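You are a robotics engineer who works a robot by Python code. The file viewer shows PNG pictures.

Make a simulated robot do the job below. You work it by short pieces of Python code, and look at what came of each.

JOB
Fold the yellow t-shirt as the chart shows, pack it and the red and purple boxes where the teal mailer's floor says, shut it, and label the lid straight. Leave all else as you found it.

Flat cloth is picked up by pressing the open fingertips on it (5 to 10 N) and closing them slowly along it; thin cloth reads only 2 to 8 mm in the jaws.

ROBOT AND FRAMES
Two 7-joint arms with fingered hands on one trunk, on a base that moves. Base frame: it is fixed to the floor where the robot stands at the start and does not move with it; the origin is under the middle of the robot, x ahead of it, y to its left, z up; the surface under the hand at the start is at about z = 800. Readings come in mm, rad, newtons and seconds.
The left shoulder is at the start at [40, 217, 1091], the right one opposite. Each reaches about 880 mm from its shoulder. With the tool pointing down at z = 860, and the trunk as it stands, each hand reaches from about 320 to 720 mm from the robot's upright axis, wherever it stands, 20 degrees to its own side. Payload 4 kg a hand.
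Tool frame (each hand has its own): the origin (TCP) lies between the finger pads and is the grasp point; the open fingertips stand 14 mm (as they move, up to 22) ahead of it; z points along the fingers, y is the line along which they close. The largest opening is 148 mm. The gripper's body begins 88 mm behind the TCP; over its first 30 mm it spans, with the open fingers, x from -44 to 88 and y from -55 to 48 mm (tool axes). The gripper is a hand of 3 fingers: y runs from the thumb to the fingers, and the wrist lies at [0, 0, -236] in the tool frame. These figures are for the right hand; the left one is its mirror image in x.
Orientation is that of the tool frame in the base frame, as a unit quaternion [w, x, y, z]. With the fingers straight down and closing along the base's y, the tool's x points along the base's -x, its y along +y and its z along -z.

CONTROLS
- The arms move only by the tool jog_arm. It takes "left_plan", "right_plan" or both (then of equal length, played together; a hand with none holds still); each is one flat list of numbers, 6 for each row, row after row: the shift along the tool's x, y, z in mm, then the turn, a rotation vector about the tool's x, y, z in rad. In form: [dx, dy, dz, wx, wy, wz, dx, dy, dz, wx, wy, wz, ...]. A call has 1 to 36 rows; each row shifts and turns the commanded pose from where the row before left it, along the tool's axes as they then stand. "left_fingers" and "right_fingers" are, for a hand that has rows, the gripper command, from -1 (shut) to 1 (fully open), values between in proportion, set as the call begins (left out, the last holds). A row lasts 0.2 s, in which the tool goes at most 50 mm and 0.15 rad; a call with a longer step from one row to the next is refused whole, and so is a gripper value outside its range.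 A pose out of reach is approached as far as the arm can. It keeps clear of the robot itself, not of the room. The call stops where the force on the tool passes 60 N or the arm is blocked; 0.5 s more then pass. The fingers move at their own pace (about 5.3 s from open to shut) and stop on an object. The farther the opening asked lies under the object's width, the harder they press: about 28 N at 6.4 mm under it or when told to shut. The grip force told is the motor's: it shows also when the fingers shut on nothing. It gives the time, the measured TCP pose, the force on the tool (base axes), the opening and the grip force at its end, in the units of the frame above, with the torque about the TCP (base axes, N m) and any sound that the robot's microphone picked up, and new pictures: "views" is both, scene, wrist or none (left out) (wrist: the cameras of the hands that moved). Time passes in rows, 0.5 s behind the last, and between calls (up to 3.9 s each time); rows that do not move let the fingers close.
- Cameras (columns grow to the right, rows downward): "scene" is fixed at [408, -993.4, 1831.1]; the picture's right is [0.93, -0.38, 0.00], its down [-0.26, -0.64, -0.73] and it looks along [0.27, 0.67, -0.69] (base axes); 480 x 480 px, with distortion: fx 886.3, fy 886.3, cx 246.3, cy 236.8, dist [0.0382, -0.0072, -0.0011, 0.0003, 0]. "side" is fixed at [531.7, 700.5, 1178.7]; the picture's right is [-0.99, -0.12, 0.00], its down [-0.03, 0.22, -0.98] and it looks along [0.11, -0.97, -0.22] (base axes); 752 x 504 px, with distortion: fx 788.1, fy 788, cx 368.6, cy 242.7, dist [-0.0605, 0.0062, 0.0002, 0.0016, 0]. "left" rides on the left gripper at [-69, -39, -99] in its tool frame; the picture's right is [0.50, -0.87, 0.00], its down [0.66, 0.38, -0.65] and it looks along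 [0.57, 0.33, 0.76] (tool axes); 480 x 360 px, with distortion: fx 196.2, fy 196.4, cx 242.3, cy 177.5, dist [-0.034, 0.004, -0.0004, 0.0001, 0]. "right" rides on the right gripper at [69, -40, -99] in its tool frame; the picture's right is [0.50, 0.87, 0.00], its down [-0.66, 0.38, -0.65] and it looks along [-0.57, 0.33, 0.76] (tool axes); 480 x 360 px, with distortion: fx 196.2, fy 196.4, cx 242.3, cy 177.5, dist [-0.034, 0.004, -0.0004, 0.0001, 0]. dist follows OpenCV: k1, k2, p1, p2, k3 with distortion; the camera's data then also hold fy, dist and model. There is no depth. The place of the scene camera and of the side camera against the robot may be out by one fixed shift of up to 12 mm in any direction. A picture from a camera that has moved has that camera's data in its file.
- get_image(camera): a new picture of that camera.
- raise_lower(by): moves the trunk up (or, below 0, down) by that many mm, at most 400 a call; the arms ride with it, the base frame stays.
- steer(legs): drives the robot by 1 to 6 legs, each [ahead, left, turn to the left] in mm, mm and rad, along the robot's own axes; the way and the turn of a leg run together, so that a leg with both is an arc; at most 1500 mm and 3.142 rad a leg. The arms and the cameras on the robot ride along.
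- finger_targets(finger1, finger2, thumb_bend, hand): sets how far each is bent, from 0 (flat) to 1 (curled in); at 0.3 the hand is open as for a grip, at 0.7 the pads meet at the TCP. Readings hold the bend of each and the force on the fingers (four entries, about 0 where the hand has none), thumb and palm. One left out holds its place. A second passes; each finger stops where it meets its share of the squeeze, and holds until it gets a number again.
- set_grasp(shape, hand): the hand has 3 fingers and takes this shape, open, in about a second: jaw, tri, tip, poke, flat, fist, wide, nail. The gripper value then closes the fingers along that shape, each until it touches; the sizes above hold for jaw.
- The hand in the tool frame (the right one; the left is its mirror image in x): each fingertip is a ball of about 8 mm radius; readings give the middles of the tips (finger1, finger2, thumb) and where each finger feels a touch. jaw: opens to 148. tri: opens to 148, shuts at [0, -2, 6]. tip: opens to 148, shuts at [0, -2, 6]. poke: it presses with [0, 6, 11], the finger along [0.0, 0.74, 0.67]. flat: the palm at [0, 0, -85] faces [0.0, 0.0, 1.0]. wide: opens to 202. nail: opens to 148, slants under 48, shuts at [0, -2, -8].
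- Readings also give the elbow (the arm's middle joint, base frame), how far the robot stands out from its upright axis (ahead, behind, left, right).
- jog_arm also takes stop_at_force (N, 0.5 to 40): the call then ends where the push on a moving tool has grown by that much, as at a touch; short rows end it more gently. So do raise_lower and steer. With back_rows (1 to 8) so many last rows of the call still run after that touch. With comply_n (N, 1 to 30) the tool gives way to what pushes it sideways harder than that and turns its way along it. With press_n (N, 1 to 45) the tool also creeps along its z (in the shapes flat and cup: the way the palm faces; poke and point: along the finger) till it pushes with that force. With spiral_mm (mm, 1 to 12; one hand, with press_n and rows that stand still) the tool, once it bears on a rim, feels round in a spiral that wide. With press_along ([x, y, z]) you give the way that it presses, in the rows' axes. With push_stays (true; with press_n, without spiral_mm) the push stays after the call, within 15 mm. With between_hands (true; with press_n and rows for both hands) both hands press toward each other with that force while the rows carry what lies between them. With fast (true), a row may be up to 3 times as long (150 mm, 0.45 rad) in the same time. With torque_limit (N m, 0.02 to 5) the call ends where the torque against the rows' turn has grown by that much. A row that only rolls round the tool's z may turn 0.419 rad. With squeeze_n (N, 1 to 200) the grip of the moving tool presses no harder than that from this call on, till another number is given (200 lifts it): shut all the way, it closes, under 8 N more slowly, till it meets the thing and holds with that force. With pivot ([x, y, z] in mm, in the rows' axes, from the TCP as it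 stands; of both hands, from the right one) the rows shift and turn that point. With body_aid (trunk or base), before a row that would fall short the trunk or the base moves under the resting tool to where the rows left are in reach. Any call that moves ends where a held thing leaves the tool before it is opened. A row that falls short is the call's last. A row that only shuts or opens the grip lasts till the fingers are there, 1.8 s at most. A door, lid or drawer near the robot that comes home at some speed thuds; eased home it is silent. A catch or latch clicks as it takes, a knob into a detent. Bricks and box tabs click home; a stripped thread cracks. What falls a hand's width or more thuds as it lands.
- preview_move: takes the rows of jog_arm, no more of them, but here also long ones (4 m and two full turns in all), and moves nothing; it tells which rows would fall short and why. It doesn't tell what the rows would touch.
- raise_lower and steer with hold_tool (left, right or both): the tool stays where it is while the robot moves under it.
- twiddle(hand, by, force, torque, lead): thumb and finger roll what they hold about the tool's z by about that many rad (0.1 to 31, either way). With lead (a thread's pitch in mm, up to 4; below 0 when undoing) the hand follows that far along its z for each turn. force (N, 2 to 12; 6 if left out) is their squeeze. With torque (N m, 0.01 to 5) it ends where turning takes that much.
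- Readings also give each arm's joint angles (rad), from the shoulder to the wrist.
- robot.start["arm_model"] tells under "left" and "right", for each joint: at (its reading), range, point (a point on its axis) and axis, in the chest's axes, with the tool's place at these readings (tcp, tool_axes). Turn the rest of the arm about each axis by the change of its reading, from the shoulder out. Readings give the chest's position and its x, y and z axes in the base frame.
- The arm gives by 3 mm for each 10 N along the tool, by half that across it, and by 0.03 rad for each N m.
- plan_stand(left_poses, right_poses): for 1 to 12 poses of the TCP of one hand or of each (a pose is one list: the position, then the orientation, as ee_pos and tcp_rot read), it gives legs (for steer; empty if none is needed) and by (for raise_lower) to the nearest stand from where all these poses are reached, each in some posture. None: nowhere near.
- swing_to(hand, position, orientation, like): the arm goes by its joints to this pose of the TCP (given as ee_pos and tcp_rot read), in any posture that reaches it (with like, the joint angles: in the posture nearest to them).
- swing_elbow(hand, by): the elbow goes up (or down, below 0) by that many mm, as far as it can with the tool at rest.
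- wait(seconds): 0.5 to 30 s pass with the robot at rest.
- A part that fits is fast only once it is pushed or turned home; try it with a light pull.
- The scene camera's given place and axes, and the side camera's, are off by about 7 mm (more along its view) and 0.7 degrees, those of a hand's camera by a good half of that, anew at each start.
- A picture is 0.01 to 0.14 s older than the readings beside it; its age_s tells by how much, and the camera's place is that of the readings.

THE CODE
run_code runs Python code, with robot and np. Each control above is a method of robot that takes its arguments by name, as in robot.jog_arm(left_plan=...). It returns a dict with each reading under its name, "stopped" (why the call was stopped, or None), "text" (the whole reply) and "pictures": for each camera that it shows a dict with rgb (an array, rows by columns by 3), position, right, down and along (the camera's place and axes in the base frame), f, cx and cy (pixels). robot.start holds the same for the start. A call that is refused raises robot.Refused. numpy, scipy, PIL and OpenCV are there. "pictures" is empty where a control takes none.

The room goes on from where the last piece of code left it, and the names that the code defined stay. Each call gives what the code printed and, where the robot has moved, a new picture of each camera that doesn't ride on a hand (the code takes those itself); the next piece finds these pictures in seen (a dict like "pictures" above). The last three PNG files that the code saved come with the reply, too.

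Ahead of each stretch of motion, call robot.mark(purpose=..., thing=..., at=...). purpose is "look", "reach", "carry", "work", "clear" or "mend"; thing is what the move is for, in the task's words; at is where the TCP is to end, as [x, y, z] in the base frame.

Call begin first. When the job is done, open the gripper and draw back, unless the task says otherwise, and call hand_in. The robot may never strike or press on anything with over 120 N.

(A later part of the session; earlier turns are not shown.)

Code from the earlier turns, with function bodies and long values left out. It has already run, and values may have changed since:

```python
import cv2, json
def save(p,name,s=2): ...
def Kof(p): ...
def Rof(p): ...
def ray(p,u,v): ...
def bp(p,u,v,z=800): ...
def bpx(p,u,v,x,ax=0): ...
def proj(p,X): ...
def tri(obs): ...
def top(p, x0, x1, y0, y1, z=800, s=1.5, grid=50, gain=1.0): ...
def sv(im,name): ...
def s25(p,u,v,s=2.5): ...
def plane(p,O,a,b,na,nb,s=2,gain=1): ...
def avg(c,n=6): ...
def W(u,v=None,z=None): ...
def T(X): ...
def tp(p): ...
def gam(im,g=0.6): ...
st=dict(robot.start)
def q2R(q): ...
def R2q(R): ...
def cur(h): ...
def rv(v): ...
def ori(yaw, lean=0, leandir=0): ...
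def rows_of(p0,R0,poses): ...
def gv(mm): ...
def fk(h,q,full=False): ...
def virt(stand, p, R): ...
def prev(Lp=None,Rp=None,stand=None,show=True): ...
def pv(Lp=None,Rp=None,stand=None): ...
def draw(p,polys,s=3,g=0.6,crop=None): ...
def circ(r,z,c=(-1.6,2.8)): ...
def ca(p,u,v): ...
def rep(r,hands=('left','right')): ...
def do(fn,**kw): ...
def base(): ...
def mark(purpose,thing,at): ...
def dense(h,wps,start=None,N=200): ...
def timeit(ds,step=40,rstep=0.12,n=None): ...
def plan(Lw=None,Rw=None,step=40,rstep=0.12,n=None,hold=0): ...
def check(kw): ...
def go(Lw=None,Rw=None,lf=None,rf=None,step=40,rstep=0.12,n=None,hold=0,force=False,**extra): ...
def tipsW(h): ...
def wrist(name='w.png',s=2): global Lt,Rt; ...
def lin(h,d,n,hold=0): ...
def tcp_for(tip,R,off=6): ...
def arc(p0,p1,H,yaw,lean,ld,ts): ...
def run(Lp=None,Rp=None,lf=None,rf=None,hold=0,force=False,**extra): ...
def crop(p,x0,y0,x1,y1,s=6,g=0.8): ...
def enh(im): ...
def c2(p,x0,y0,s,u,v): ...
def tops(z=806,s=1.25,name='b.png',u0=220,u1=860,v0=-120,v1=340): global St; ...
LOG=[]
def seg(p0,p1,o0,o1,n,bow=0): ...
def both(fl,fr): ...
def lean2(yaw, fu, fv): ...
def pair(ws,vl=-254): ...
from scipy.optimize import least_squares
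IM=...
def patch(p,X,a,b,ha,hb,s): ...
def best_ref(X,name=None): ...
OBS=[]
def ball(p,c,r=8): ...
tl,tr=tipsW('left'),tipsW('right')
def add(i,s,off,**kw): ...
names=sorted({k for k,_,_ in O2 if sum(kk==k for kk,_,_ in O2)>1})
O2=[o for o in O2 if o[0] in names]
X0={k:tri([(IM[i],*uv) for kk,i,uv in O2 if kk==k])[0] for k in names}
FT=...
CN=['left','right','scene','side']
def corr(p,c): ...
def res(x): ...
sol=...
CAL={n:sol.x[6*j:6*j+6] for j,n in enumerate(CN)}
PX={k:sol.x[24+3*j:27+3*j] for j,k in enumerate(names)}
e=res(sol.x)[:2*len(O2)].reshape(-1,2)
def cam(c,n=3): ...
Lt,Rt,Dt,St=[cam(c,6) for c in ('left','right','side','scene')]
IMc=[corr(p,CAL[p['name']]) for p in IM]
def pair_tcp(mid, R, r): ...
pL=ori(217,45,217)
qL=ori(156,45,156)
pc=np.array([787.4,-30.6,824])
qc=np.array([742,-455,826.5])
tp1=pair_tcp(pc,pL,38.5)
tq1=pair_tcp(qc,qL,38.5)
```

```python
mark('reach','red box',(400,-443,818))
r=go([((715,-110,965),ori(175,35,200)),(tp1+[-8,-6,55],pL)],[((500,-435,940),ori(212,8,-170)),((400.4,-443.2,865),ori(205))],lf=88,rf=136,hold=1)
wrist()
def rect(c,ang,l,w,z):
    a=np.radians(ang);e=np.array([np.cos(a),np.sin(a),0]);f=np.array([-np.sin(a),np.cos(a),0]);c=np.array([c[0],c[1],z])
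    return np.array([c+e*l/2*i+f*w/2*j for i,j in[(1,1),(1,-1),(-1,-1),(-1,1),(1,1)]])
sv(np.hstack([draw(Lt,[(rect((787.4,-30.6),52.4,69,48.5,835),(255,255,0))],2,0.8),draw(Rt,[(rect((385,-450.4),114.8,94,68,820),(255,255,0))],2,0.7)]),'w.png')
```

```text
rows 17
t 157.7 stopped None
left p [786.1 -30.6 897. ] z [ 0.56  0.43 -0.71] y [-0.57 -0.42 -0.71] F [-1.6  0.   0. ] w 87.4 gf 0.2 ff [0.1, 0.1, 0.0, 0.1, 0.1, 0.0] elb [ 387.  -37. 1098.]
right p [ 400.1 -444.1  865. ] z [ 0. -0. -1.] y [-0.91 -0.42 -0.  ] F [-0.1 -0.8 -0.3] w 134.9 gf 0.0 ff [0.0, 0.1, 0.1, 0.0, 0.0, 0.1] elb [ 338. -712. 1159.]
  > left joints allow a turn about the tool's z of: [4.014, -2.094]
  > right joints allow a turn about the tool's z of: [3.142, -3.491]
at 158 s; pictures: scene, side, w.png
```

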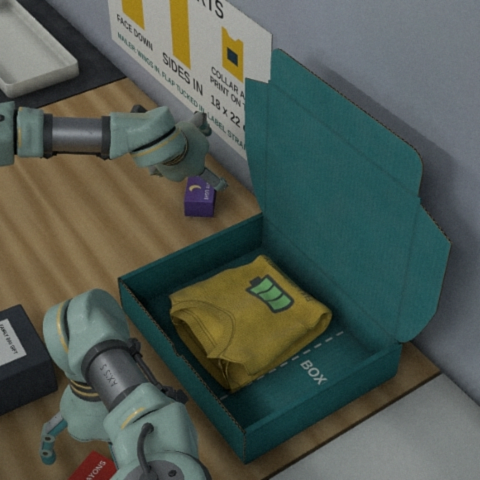

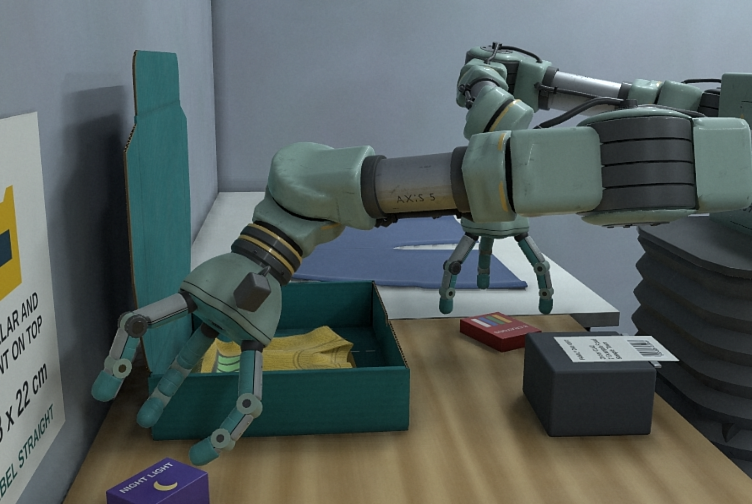

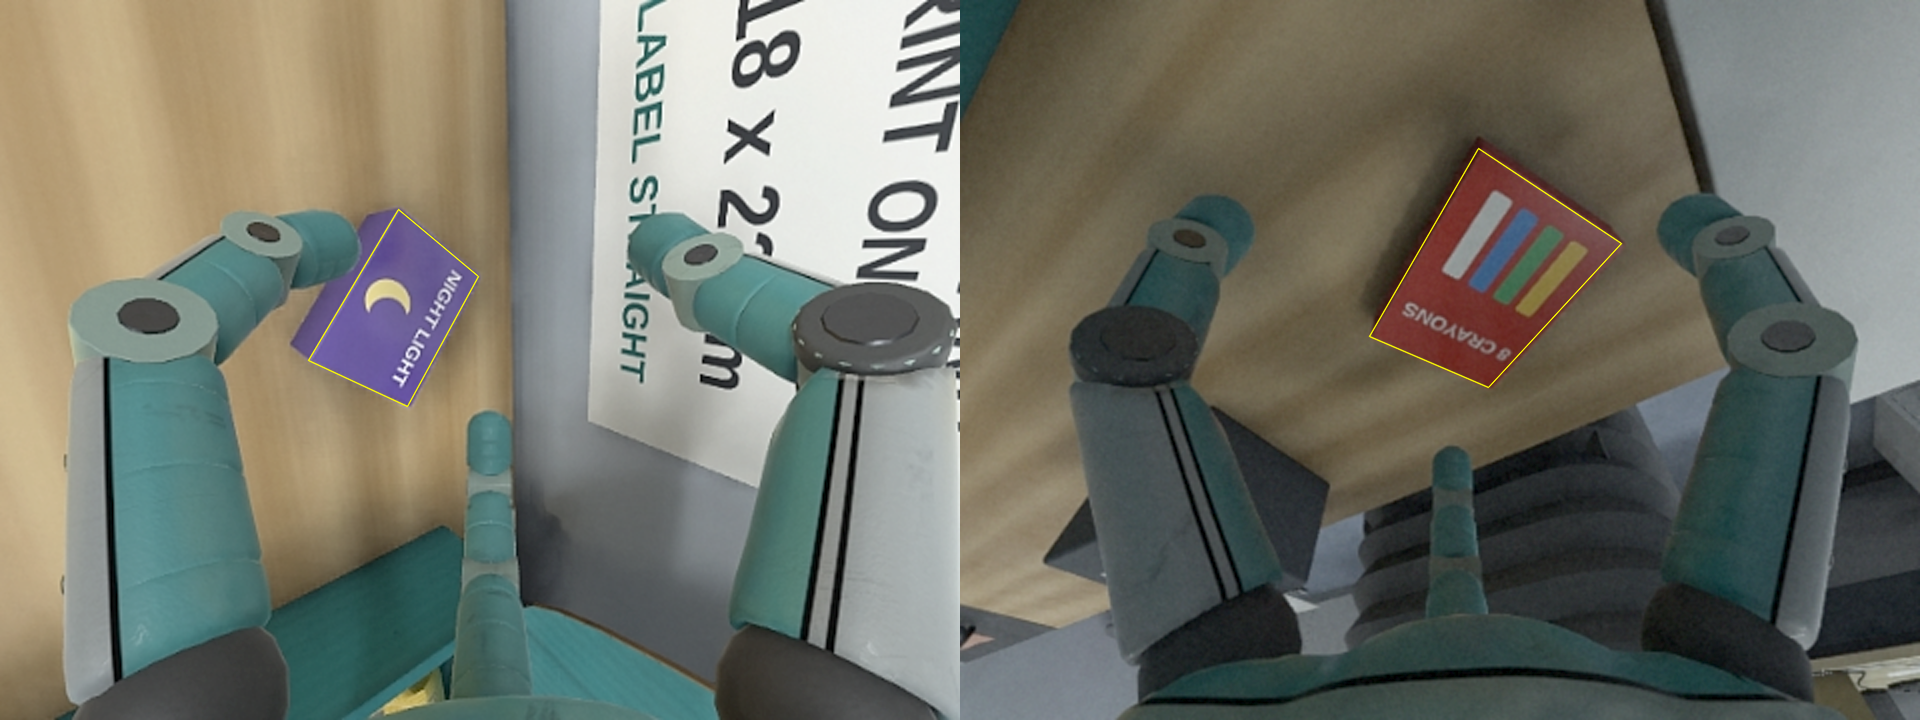

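```python
Sfull=St=cam('scene',8)
r=go([(tp1,pL)],[((400.4,-443.2,818.5),ori(205))],step=18)
r=do('jog_arm',left_plan=[0.]*6*10,right_plan=[0.]*6*10,left_fingers=gv(50),right_fingers=-1,squeeze_n=12)
print(tipsW('left').round(1),tipsW('right').round(1),st['left_bend'],st['right_bend'])
wrist()
sv(top(Sfull,560,840,-440,-180,z=825,s=3,gain=1.4,grid=20),'a.png')
```

```text
rows 6
t 160.2 stopped None
left p [795.5 -25.9 841.2] z [ 0.57  0.43 -0.71] y [-0.56 -0.43 -0.71] F [-1.   0.   0.2] w 87.4 gf 0.1 ff [0.1, 0.0, 0.1, 0.0, 0.0, 0.1] elb [ 389.  -62. 1057.]
right p [ 400.  -442.5  818.3] z [ 0. -0. -1.] y [-0.9  -0.43 -0.  ] F [0.  0.1 0. ] w 134.9 gf 0.1 ff [0.0, 0.1, 0.0, 0.1, 0.0, 0.0] elb [ 345. -708. 1128.]
  > left joints allow a turn about the tool's z of: [4.014, -2.094]
  > right joints allow a turn about the tool's z of: [2.967, -3.665]
t 167.7 stopped None
left p [795.2 -25.8 841.6] z [ 0.57  0.43 -0.71] y [-0.56 -0.43 -0.71] F [-0.9  0.1 -0.5] w 50.2 gf 0.1 ff [16.1, 16.1, 0.0, 0.0, 0.0, 0.0] elb [ 389.  -61. 1058.]
right p [ 400.1 -442.6  818.4] z [ 0. -0. -1.] y [-0.91 -0.42 -0.  ] F [-0.  -0.2 -0.2] w 87.8 gf 12.6 ff [10.2, 10.1, 0.0, 0.1, 0.1, 0.1] elb [ 345. -707. 1128.]
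  > left_mean force: [-0.96, -0.22, -0.38]
  > left_touch: [[-26.5, 16.0, 6.4], [24.6, 18.8, 5.3], -]
  > right_mean force: [0.03, -0.15, -0.15]
  > right_touch: [[45.8, 22.2, 4.9], [-48.4, 23.9, 5.6], -]
  > left joints allow a turn about the tool's z of: [4.014, -2.094]
  > right joints allow a turn about the tool's z of: [2.967, -3.665]
[[770.7  -6.1 825.8]
 [806.8 -54.  826.1]
 [817.2  -9.6 860.7]] [[ 403.2 -498.8  812.5]
 [ 354.8 -403.4  812.5]
 [ 441.6 -423.   813.3]] [0.56, 0.56, 0.57] [0.44, 0.43, 0.49]
at 169 s; pictures: scene, side, w.png, a.png
```

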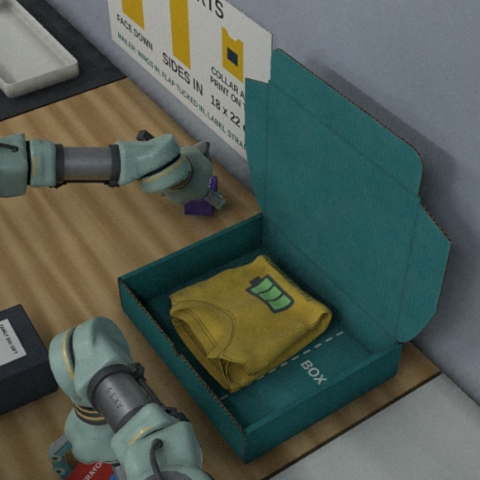

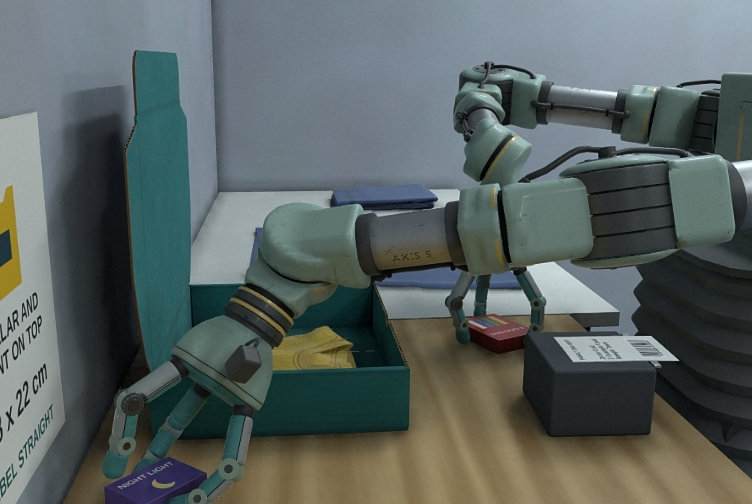

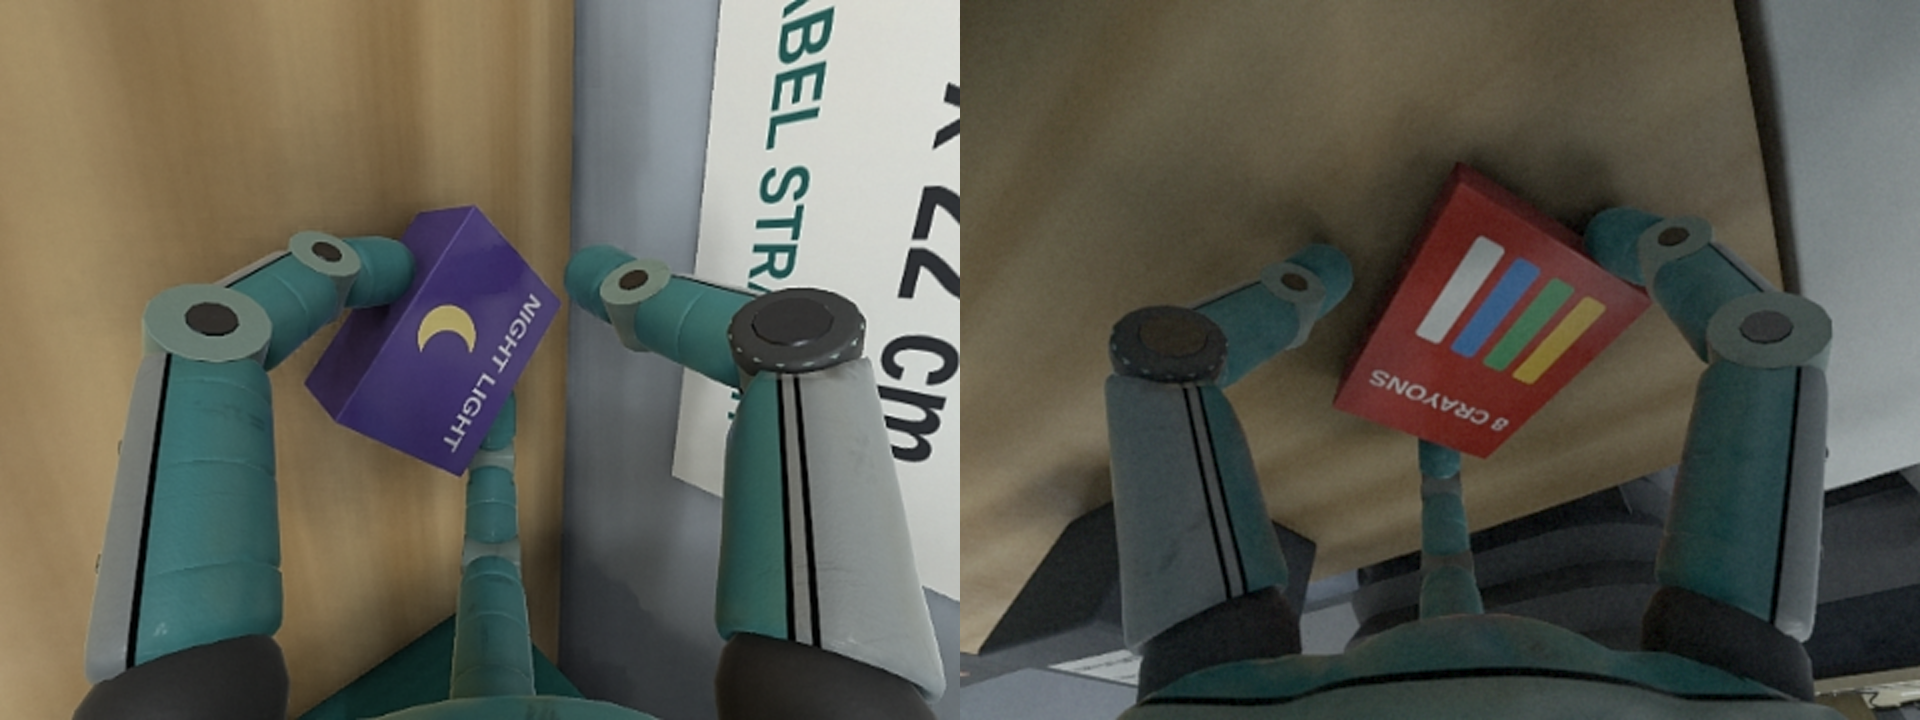

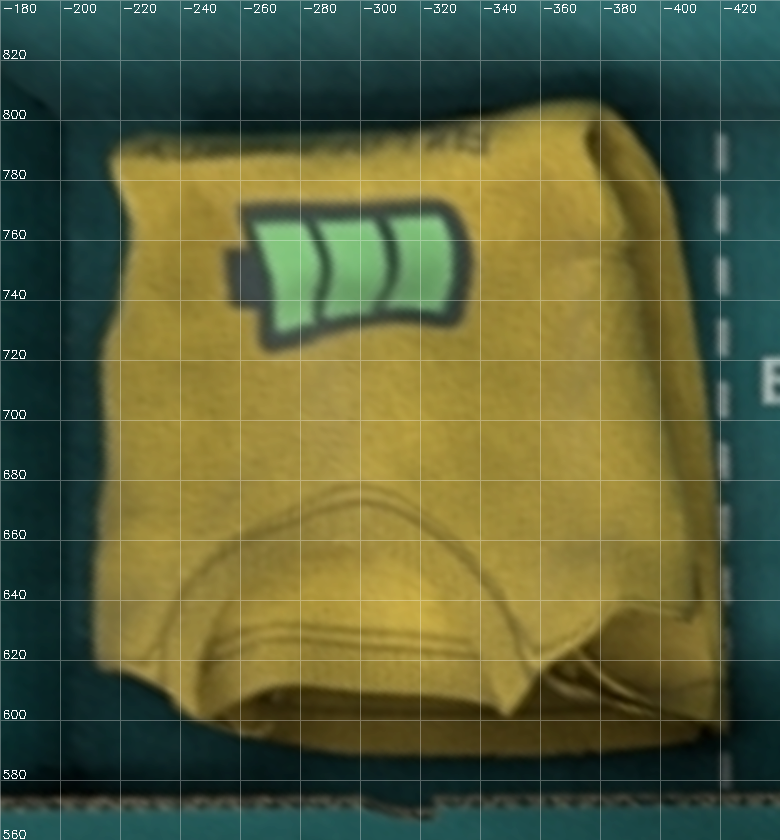

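```python
mark('carry','red box',(645,-442,821))
r=do('finger_targets',thumb_bend=0.6,hand='right')
print(tipsW('right').round(1),st['right_bend'])
r=go([(tp1+[-6,-4,35],pL),(tp1+[-40,-10,100],pL)],[((402,-443,860),ori(205)),((450,-443,925),ori(220))],step=30,hold=1)
wrist()
```

```text
t 170.3 stopped None
left p [795.2 -25.8 841.6] z [ 0.57  0.43 -0.71] y [-0.56 -0.43 -0.71] F [-0.9 -0.3 -0.4] w 50.1 gf 0.1 ff [20.1, 20.0, 0.0, 0.0, 0.0, 0.0] elb [ 389.  -61. 1058.]
right p [ 400.1 -442.6  818.3] z [ 0. -0. -1.] y [-0.9  -0.43 -0.  ] F [ 0.2 -0.  -0.1] w 59.0 gf 9.1 ff [5.8, 5.6, 0.1, 0.0, 6.6, 0.0] elb [ 345. -708. 1128.]
  > left_mean force: [-0.99, -0.23, -0.5]
  > left_touch: [[-24.9, 15.7, 6.6], [24.3, 17.9, 5.3], -]
  > right_mean force: [0.12, -0.17, -0.11]
  > right_touch: [[45.8, 26.0, 5.9], [-48.0, 27.1, 6.0], [-0.2, -20.9, 5.6]]
[[ 398.4 -500.9  812.8]
 [ 352.8 -404.9  811.7]
 [ 423.8 -431.1  812. ]] [0.43, 0.42, 0.6]
rows 8
t 173.4 stopped None
left p [755.4 -34.2 941.9] z [ 0.56  0.42 -0.71] y [-0.57 -0.43 -0.7 ] F [-1.3 -0.1 -0.3] w 49.8 gf 0.2 ff [23.6, 23.7, 0.1, 0.0, 0.0, 0.0] elb [ 374.    2. 1140.]
right p [ 449.5 -443.7  925.2] z [-0.  0. -1.] y [-0.77 -0.64 -0.  ] F [-0.3 -0.3 -1.4] w 55.2 gf 8.6 ff [5.1, 5.4, 0.1, 0.0, 5.9, 0.0] elb [ 334. -699. 1198.]
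  > left_touch: [[-25.9, 16.0, 6.7], [25.0, 16.3, 5.3], -]
  > right_touch: [[45.9, 26.4, 5.8], [-47.6, 26.1, 6.1], [0.0, -15.7, 3.9]]
  > left joints allow a turn about the tool's z of: [4.189, -2.094]
  > right joints allow a turn about the tool's z of: [3.491, -2.967]
at 173 s; pictures: scene, side, w.png
```

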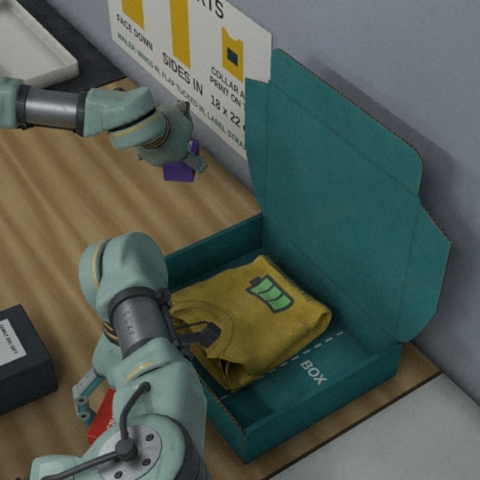

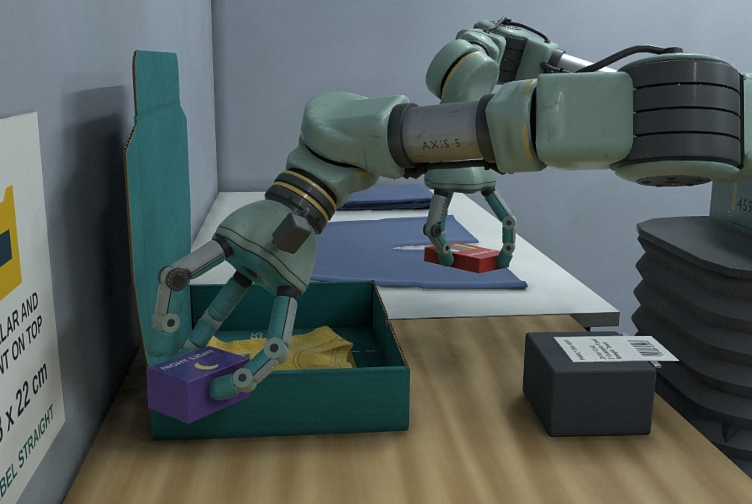

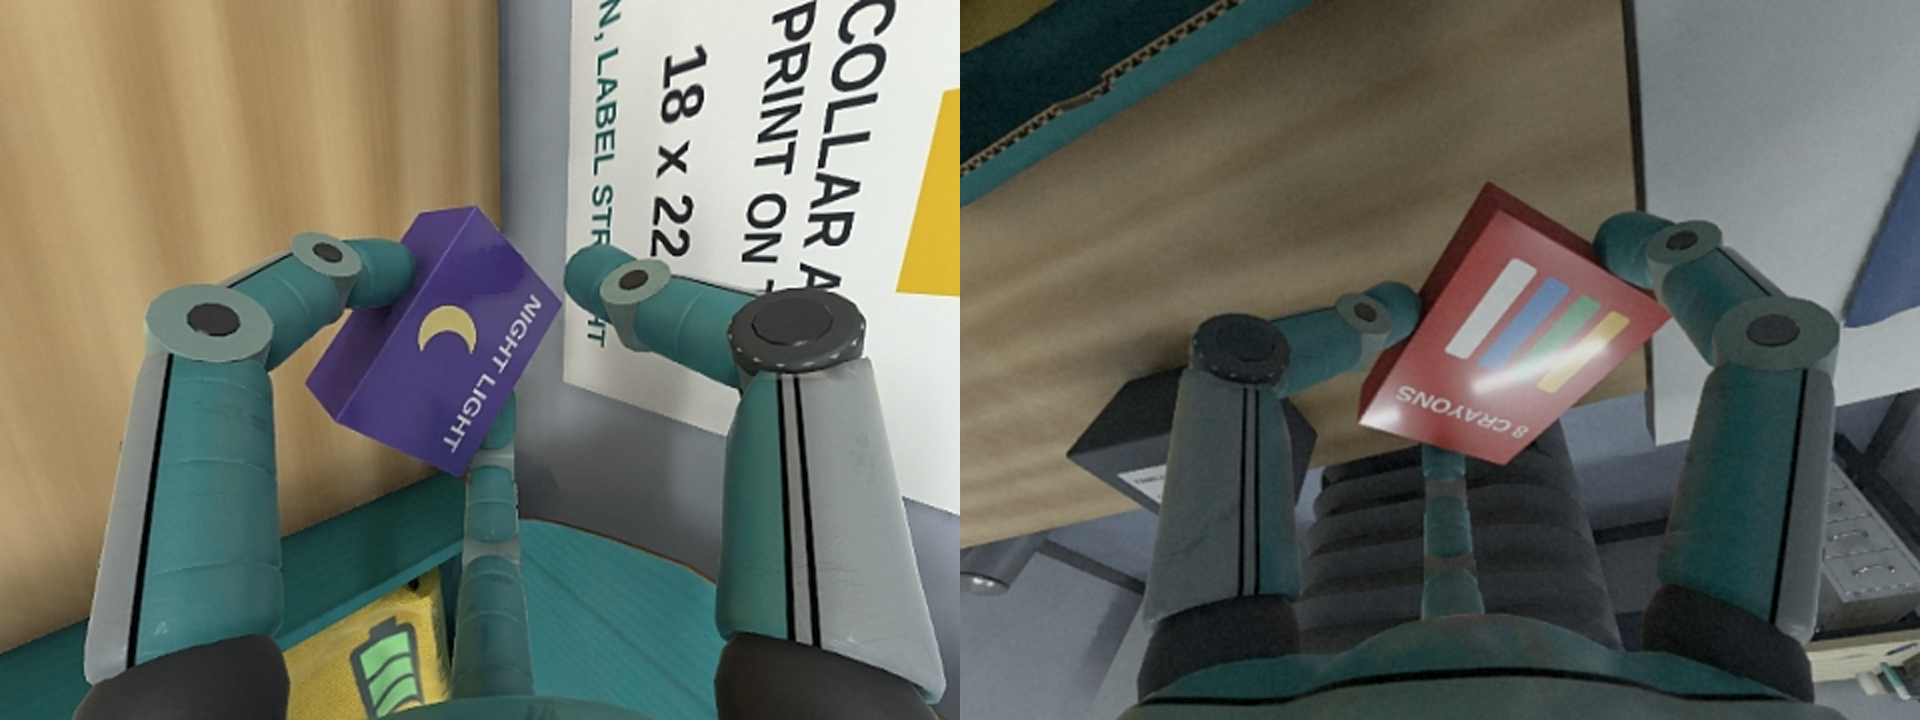

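```python
r=do('finger_targets',finger1=0.57,finger2=0.57,hand='left')
p,Q=cur('right')
cs=np.array([(bp(Rt,(u-960)/2,v/2,p[2]+1.5)-p)@Q for u,v in [(1496,206),(1669,315),(1505,465),(1360,420)]]);print(cs.round(1),cs.mean(0).round(1))
cen=cs.mean(0);ang=np.degrees(np.arctan2(*((cs[0]+cs[1]-cs[2]-cs[3])[[1,0]])));print(ang)
Qp=ori(270+(ang if abs(ang)<10 else 0))
tR=np.array([645,-457,0])-Qp@np.array([cen[0],cen[1],0]);tR[2]=821;print(tR)
r=go(None,[((560,-440,925),ori(250)),(tR+[0,0,85],Qp)],hold=1)
wrist();Dt=cam('side');sv(np.hstack([top(Rt,520,860,-540,-330,z=803,s=2.5,gain=1.5),top(Rt,520,860,-540,-330,z=873,s=2.5,gain=1.5)]),'b.png')
```

```text
t 174.4 stopped None
left p [755.5 -34.6 942. ] z [ 0.56  0.42 -0.71] y [-0.57 -0.43 -0.7 ] F [-1.3  0.3  0.1] w 44.5 gf 1.6 ff [1.8, 1.8, 0.0, 0.0, 0.0, 0.1] elb [ 374.    2. 1140.]
right p [ 449.5 -443.7  925.1] z [-0.  0. -1.] y [-0.77 -0.64 -0.  ] F [-0.2 -0.6 -1.6] w 55.2 gf 8.4 ff [5.1, 5.4, 0.0, 0.1, 5.8, 0.1] elb [ 334. -699. 1198.]
  > left_mean force: [-1.25, -0.1, -0.14]
  > left_touch: [[-26.4, 16.1, 7.5], [24.9, 18.5, 6.6], -]
  > right_mean force: [-0.27, -0.37, -1.53]
  > right_touch: [[46.5, 26.8, 6.3], [-47.4, 25.4, 6.9], [0.1, -16.1, 4.0]]
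[[ 44.7 -14.2  -1.7]
 [ 43.9  52.1  -1.7]
 [-48.3  55.1  -1.3]
 [-51.3 -12.7  -1.3]] [-2.7 20.1 -1.5]
-1.3764846683074692
[ 648.2187508  -437.01892568  821.        ]
rows 11
t 177.7 stopped None
left p [755.6 -34.2 941.9] z [ 0.56  0.42 -0.71] y [-0.57 -0.43 -0.7 ] F [-1.2  0.2  0. ] w 44.5 gf 1.8 ff [1.8, 1.8, 0.0, 0.1, 0.0, 0.0] elb [ 374.    2. 1140.]
right p [ 648.7 -437.3  905.9] z [ 0.  0. -1.] y [-0.03 -1.   -0.  ] F [-0.2 -0.7 -1.3] w 55.2 gf 8.1 ff [5.1, 5.4, 0.0, 0.0, 5.9, 0.0] elb [ 386. -552. 1157.]
  > left_touch: [[-26.0, 15.4, 8.3], [24.8, 17.2, 6.1], -]
  > right_touch: [[46.1, 25.9, 6.7], [-48.3, 25.5, 5.9], [0.6, -15.9, 4.2]]
  > right joints allow a turn about the tool's z of: [4.538, -1.396]
at 178 s; pictures: scene, side, w.png, b.png
```

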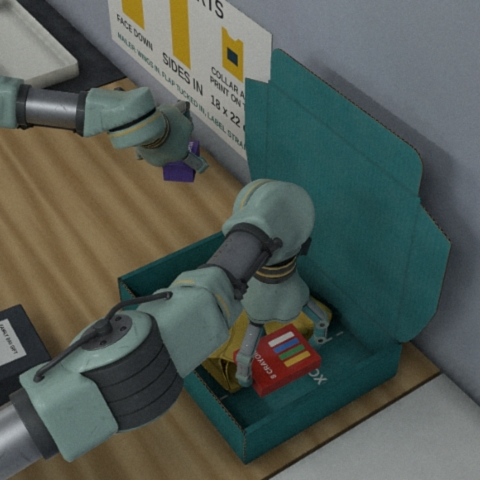

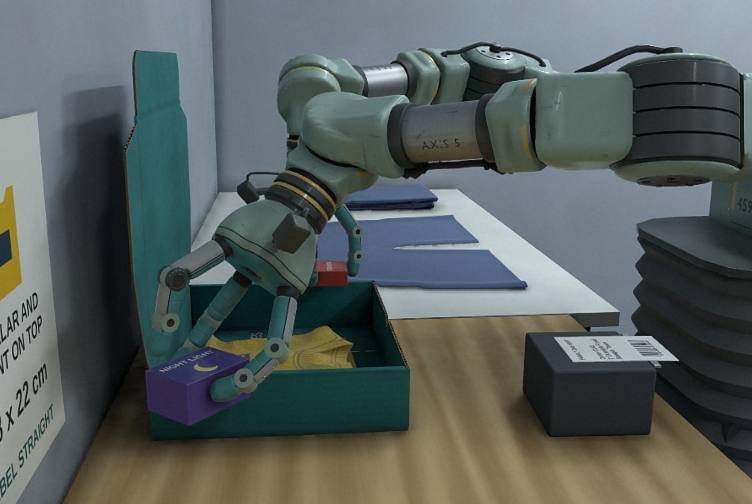

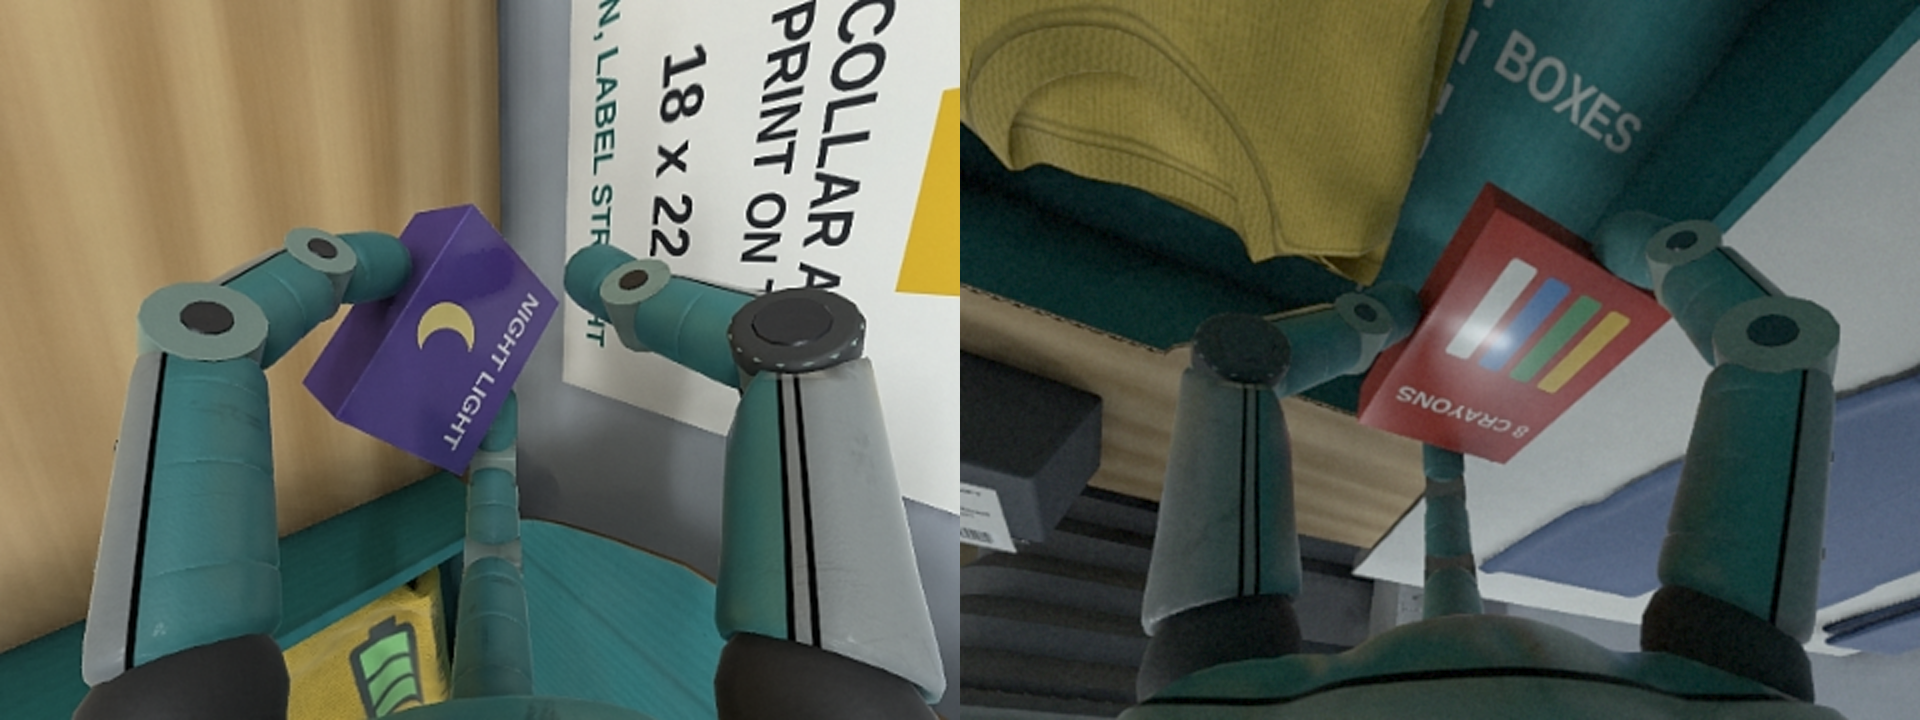

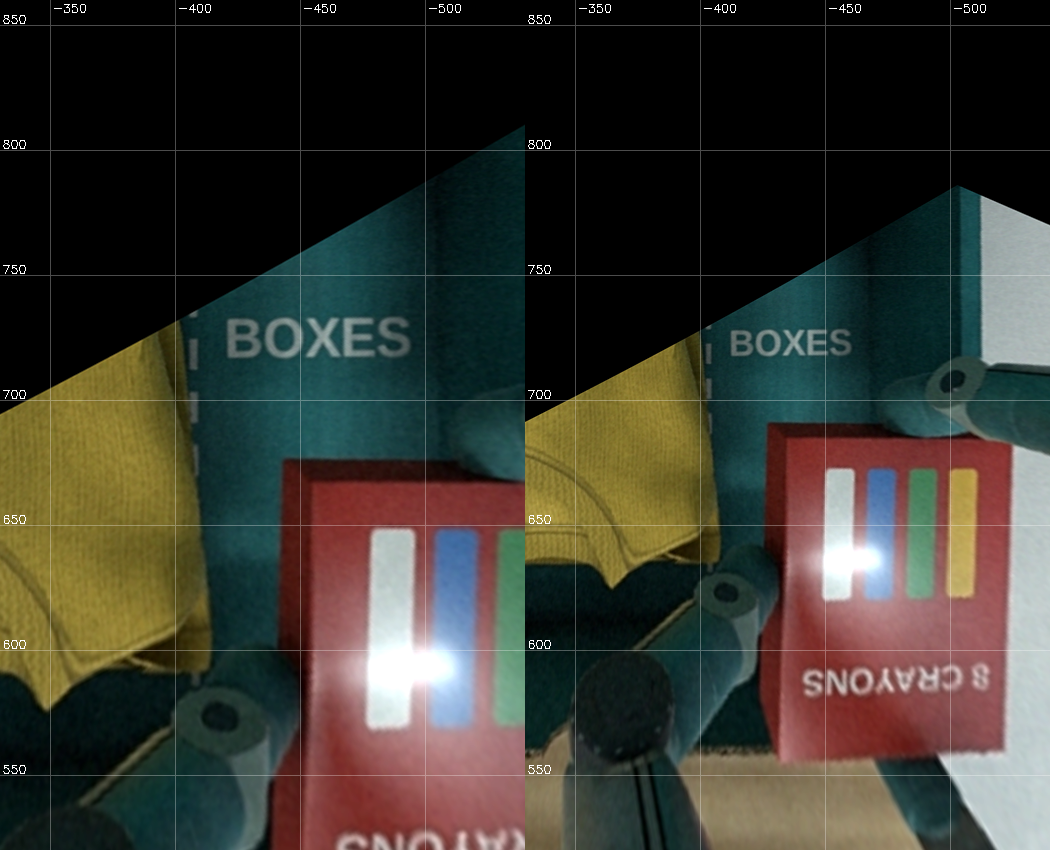

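```python
r=go(None,[(tR+[0,0,10],Qp)],step=22)
r=go(None,[(tR+[0,0,-1.5],Qp)],n=3,stop_at_force=4)
mark('clear','red box',(560,-560,980))
r=do('finger_targets',finger1=0.375,finger2=0.375,thumb_bend=0.59,hand='right')
print(tipsW('right').round(1))
wrist()
```

```text
rows 6
t 179.4 stopped None
left p [755.6 -34.2 942. ] z [ 0.56  0.42 -0.71] y [-0.57 -0.43 -0.7 ] F [-1.5 -0.1  0. ] w 44.5 gf 1.9 ff [1.8, 1.8, 0.0, 0.0, 0.0, 0.0] elb [ 374.    2. 1140.]
right p [ 648.1 -437.   831.5] z [-0. -0. -1.] y [-0.02 -1.    0.  ] F [ 0.  -0.4 -1. ] w 55.2 gf 7.6 ff [5.2, 5.4, 0.0, 0.0, 5.9, 0.0] elb [ 392. -553. 1113.]
  > left_touch: [[-26.7, 16.1, 8.7], [26.9, 18.3, 5.7], -]
  > right_touch: [[46.3, 24.6, 5.8], [-47.7, 25.9, 5.7], [-0.1, -16.2, 4.1]]
  > right joints allow a turn about the tool's z of: [4.538, -1.396]
rows 3
t 180.6 stopped None
left p [755.5 -33.9 942. ] z [ 0.56  0.42 -0.71] y [-0.57 -0.43 -0.7 ] F [-1.5 -0.2 -0.1] w 44.5 gf 1.8 ff [1.8, 1.7, 0.1, 0.0, 0.0, 0.0] elb [ 374.    2. 1140.]
right p [ 648.4 -437.   820. ] z [-0. -0. -1.] y [-0.02 -1.    0.  ] F [-0.1 -0.1  1.4] w 54.7 gf 8.2 ff [5.2, 5.8, 0.0, 0.1, 5.2, 0.0] elb [ 392. -552. 1105.]
  > left_touch: [[-26.3, 15.3, 8.4], [25.8, 18.3, 6.1], -]
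  > right_touch: [[46.4, 24.9, 6.1], [-48.2, 26.0, 6.1], [0.4, -16.0, 3.4]]
  > right joints allow a turn about the tool's z of: [4.538, -1.396]
t 181.7 stopped None
left p [755.6 -34.2 942. ] z [ 0.56  0.42 -0.71] y [-0.57 -0.43 -0.7 ] F [-1.3 -0.  -0.1] w 44.5 gf 2.0 ff [1.8, 1.9, 0.0, 0.0, 0.0, 0.0] elb [ 374.    2. 1140.]
right p [ 648.6 -437.1  819.5] z [ 0.  0. -1.] y [-0.03 -1.   -0.  ] F [ 0.1 -0.4 -0.2] w 71.4 gf 0.0 ff [0.1, 0.0, 0.0, 0.0, 0.0, 0.0] elb [ 391. -553. 1105.]
  > left_mean force: [-1.25, -0.23, -0.05]
  > left_touch: [[-25.3, 16.2, 7.7], [26.6, 17.9, 6.5], -]
  > right_mean force: [-0.03, -0.28, 0.23]
[[ 708.1 -472.8  813.2]
 [ 587.7 -469.7  813.2]
 [ 649.2 -409.6  813.2]]
at 182 s; pictures: scene, side, w.png
```

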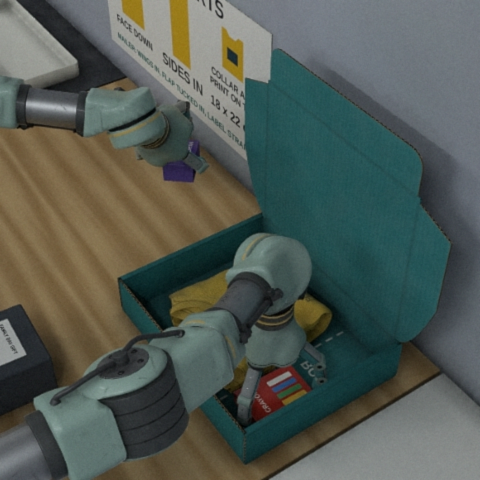

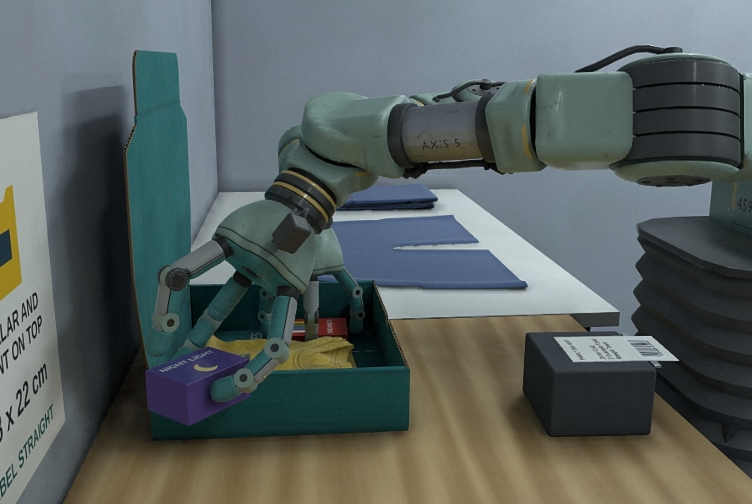

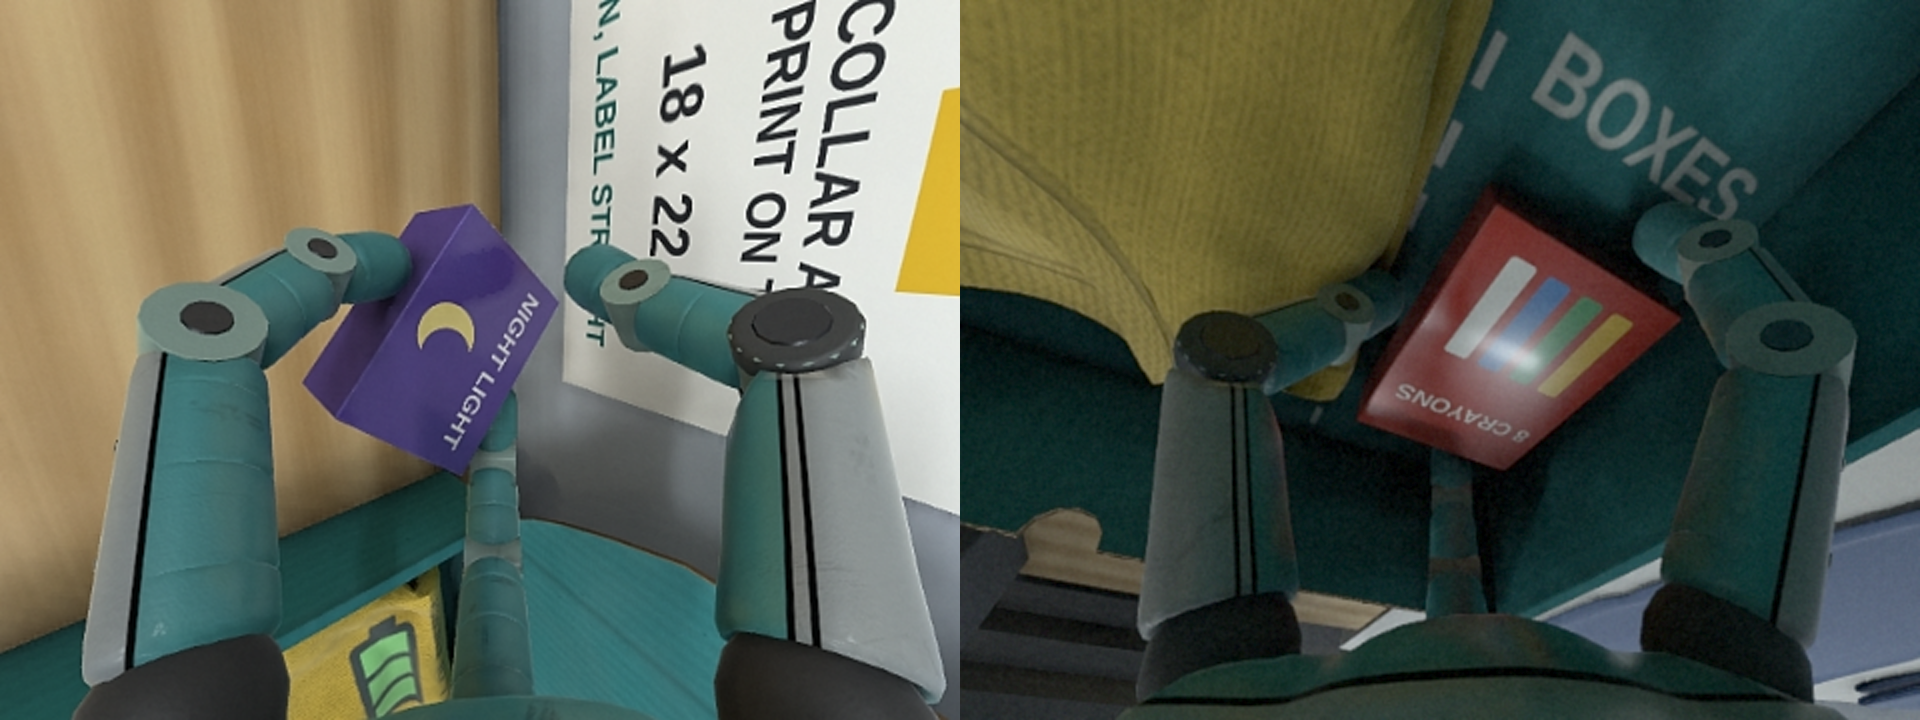

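```python
print(cur('left')); print(cur('right'))
wrist()
```

```text
(array([755.59162465, -34.24466024, 942.        ]), array([[ 0.60233166, -0.56530289,  0.56358603],
       [-0.79823536, -0.43018958,  0.42161267],
       [ 0.00410998, -0.70382496, -0.71036156]]))
(array([ 648.59470291, -437.10215208,  819.5       ]), array([[ 9.99681824e-01, -2.52196795e-02,  4.68135282e-04],
       [-2.52213419e-02, -9.99674002e-01,  3.97152932e-03],
       [ 3.67821974e-04, -3.98207268e-03, -9.99992004e-01]]))
at 182 s; pictures: w.png
```

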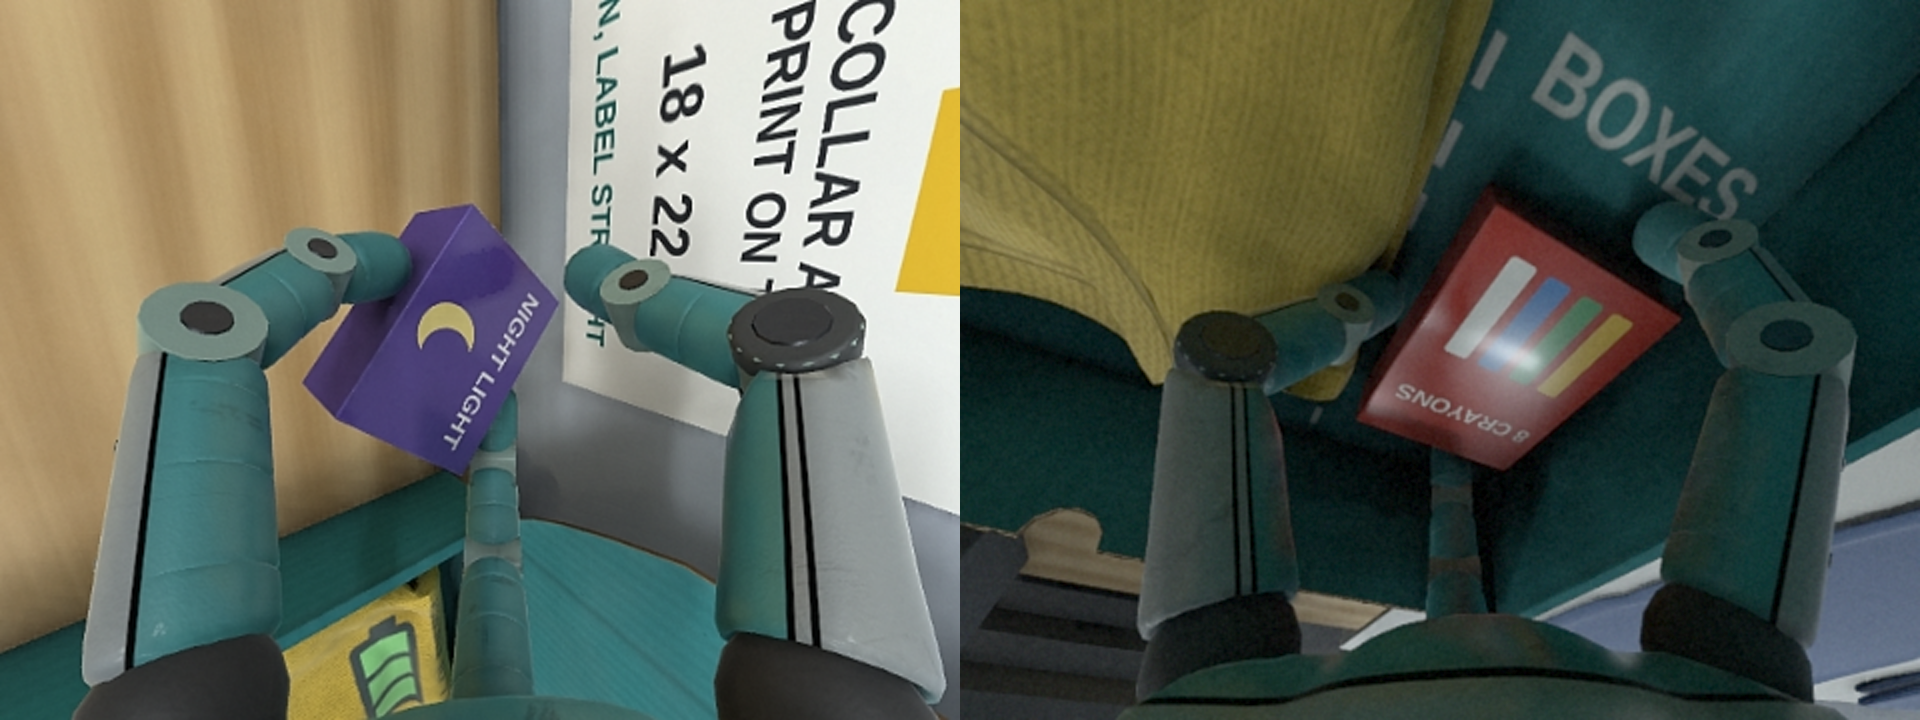

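```python
St=cam('scene');Sd=cam('side')
sv(np.hstack([gam(cv2.resize(St['rgb'],None,fx=2,fy=2,interpolation=cv2.INTER_CUBIC),0.7)[:,:],]),'a.png')
sv(gam(cv2.resize(Sd['rgb'],None,fx=2,fy=2,interpolation=cv2.INTER_CUBIC),0.7),'b.png')
print(st.keys())
for k,v in st.items():
    if 'left' in k or 'right' in k: print(k,v)
```

```text
dict_keys(['stopped', 'text', 'time_s', 'left_ee_pos', 'left_tcp_rot', 'left_contact_force', 'left_ft_torque', 'left_grip_width', 'left_grip_force', 'left_shape', 'left_bend', 'left_finger forces', 'left_fingertips', 'left_joint angles', 'left_elbow', 'right_ee_pos', 'right_tcp_rot', 'right_contact_force', 'right_ft_torque', 'right_grip_width', 'right_grip_force', 'right_shape', 'right_bend', 'right_finger forces', 'right_fingertips', 'right_joint angles', 'right_elbow', 'trunk travel left (down, up)', 'robot x, y, heading', 'stands out', 'chest position', 'chest axes', 'pictures', 'arm_model', 'left_mean force', 'right_mean force', "left joints allow a turn about the tool's z of", "right joints allow a turn about the tool's z of", 'right_touch', 'left_touch'])
left_ee_pos [746.2, 123.6, 942.0]
left_tcp_rot [-0.356, 0.867, -0.323, 0.135]
left_contact_force [-1.3, -0.3, -0.1]
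left_ft_torque [0.1, -0.16, -0.21]
left_grip_width 44.5
left_grip_force 2.0
left_shape fingers
left_bend [0.54, 0.54, 0.57]
left_finger forces [1.8, 1.9, 0.0, 0.0, 0.0, 0.0]
left_fingertips [[-31.7, 17.2, 6.8], [32.2, 17.0, 7.2], [0.3, -32.8, 5.9]]
left_joint angles [1.738, 0.358, -1.874, 1.018, -2.525, 1.501, 1.007]
left_elbow [365.0, 80.0, 1140.0]
right_ee_pos [725.3, -292.7, 819.5]
right_tcp_rot [-0.002, 0.996, 0.092, 0.0]
right_contact_force [0.2, -0.4, -0.2]
right_ft_torque [0.07, -0.01, 0.0]
right_grip_width 71.4
right_grip_force 0.0
right_shape fingers
right_bend [0.37, 0.37, 0.59]
right_finger forces [0.1, 0.0, 0.0, 0.0, 0.0, 0.0]
right_fingertips [[60.4, 34.2, 6.2], [-60.1, 34.1, 6.1], [-0.1, -27.5, 6.4]]
right_joint angles [1.644, 0.136, -1.977, 0.717, -1.707, 1.63, -1.501]
right_elbow [498.0, -460.0, 1105.0]
trunk travel left (down, up) [-261.0, 245.0]
left_mean force [-1.25, -0.23, -0.05]
right_mean force [-0.03, -0.28, 0.23]
left joints allow a turn about the tool's z of [4.189, -2.094]
right joints allow a turn about the tool's z of [4.538, -1.396]
right_touch [[46.4, 24.9, 6.1], [-48.2, 26.0, 6.1], [0.4, -16.0, 3.4]]
left_touch [[-25.3, 16.2, 7.7], [26.6, 17.9, 6.5], None]
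at 182 s; pictures: a.png, b.png
```

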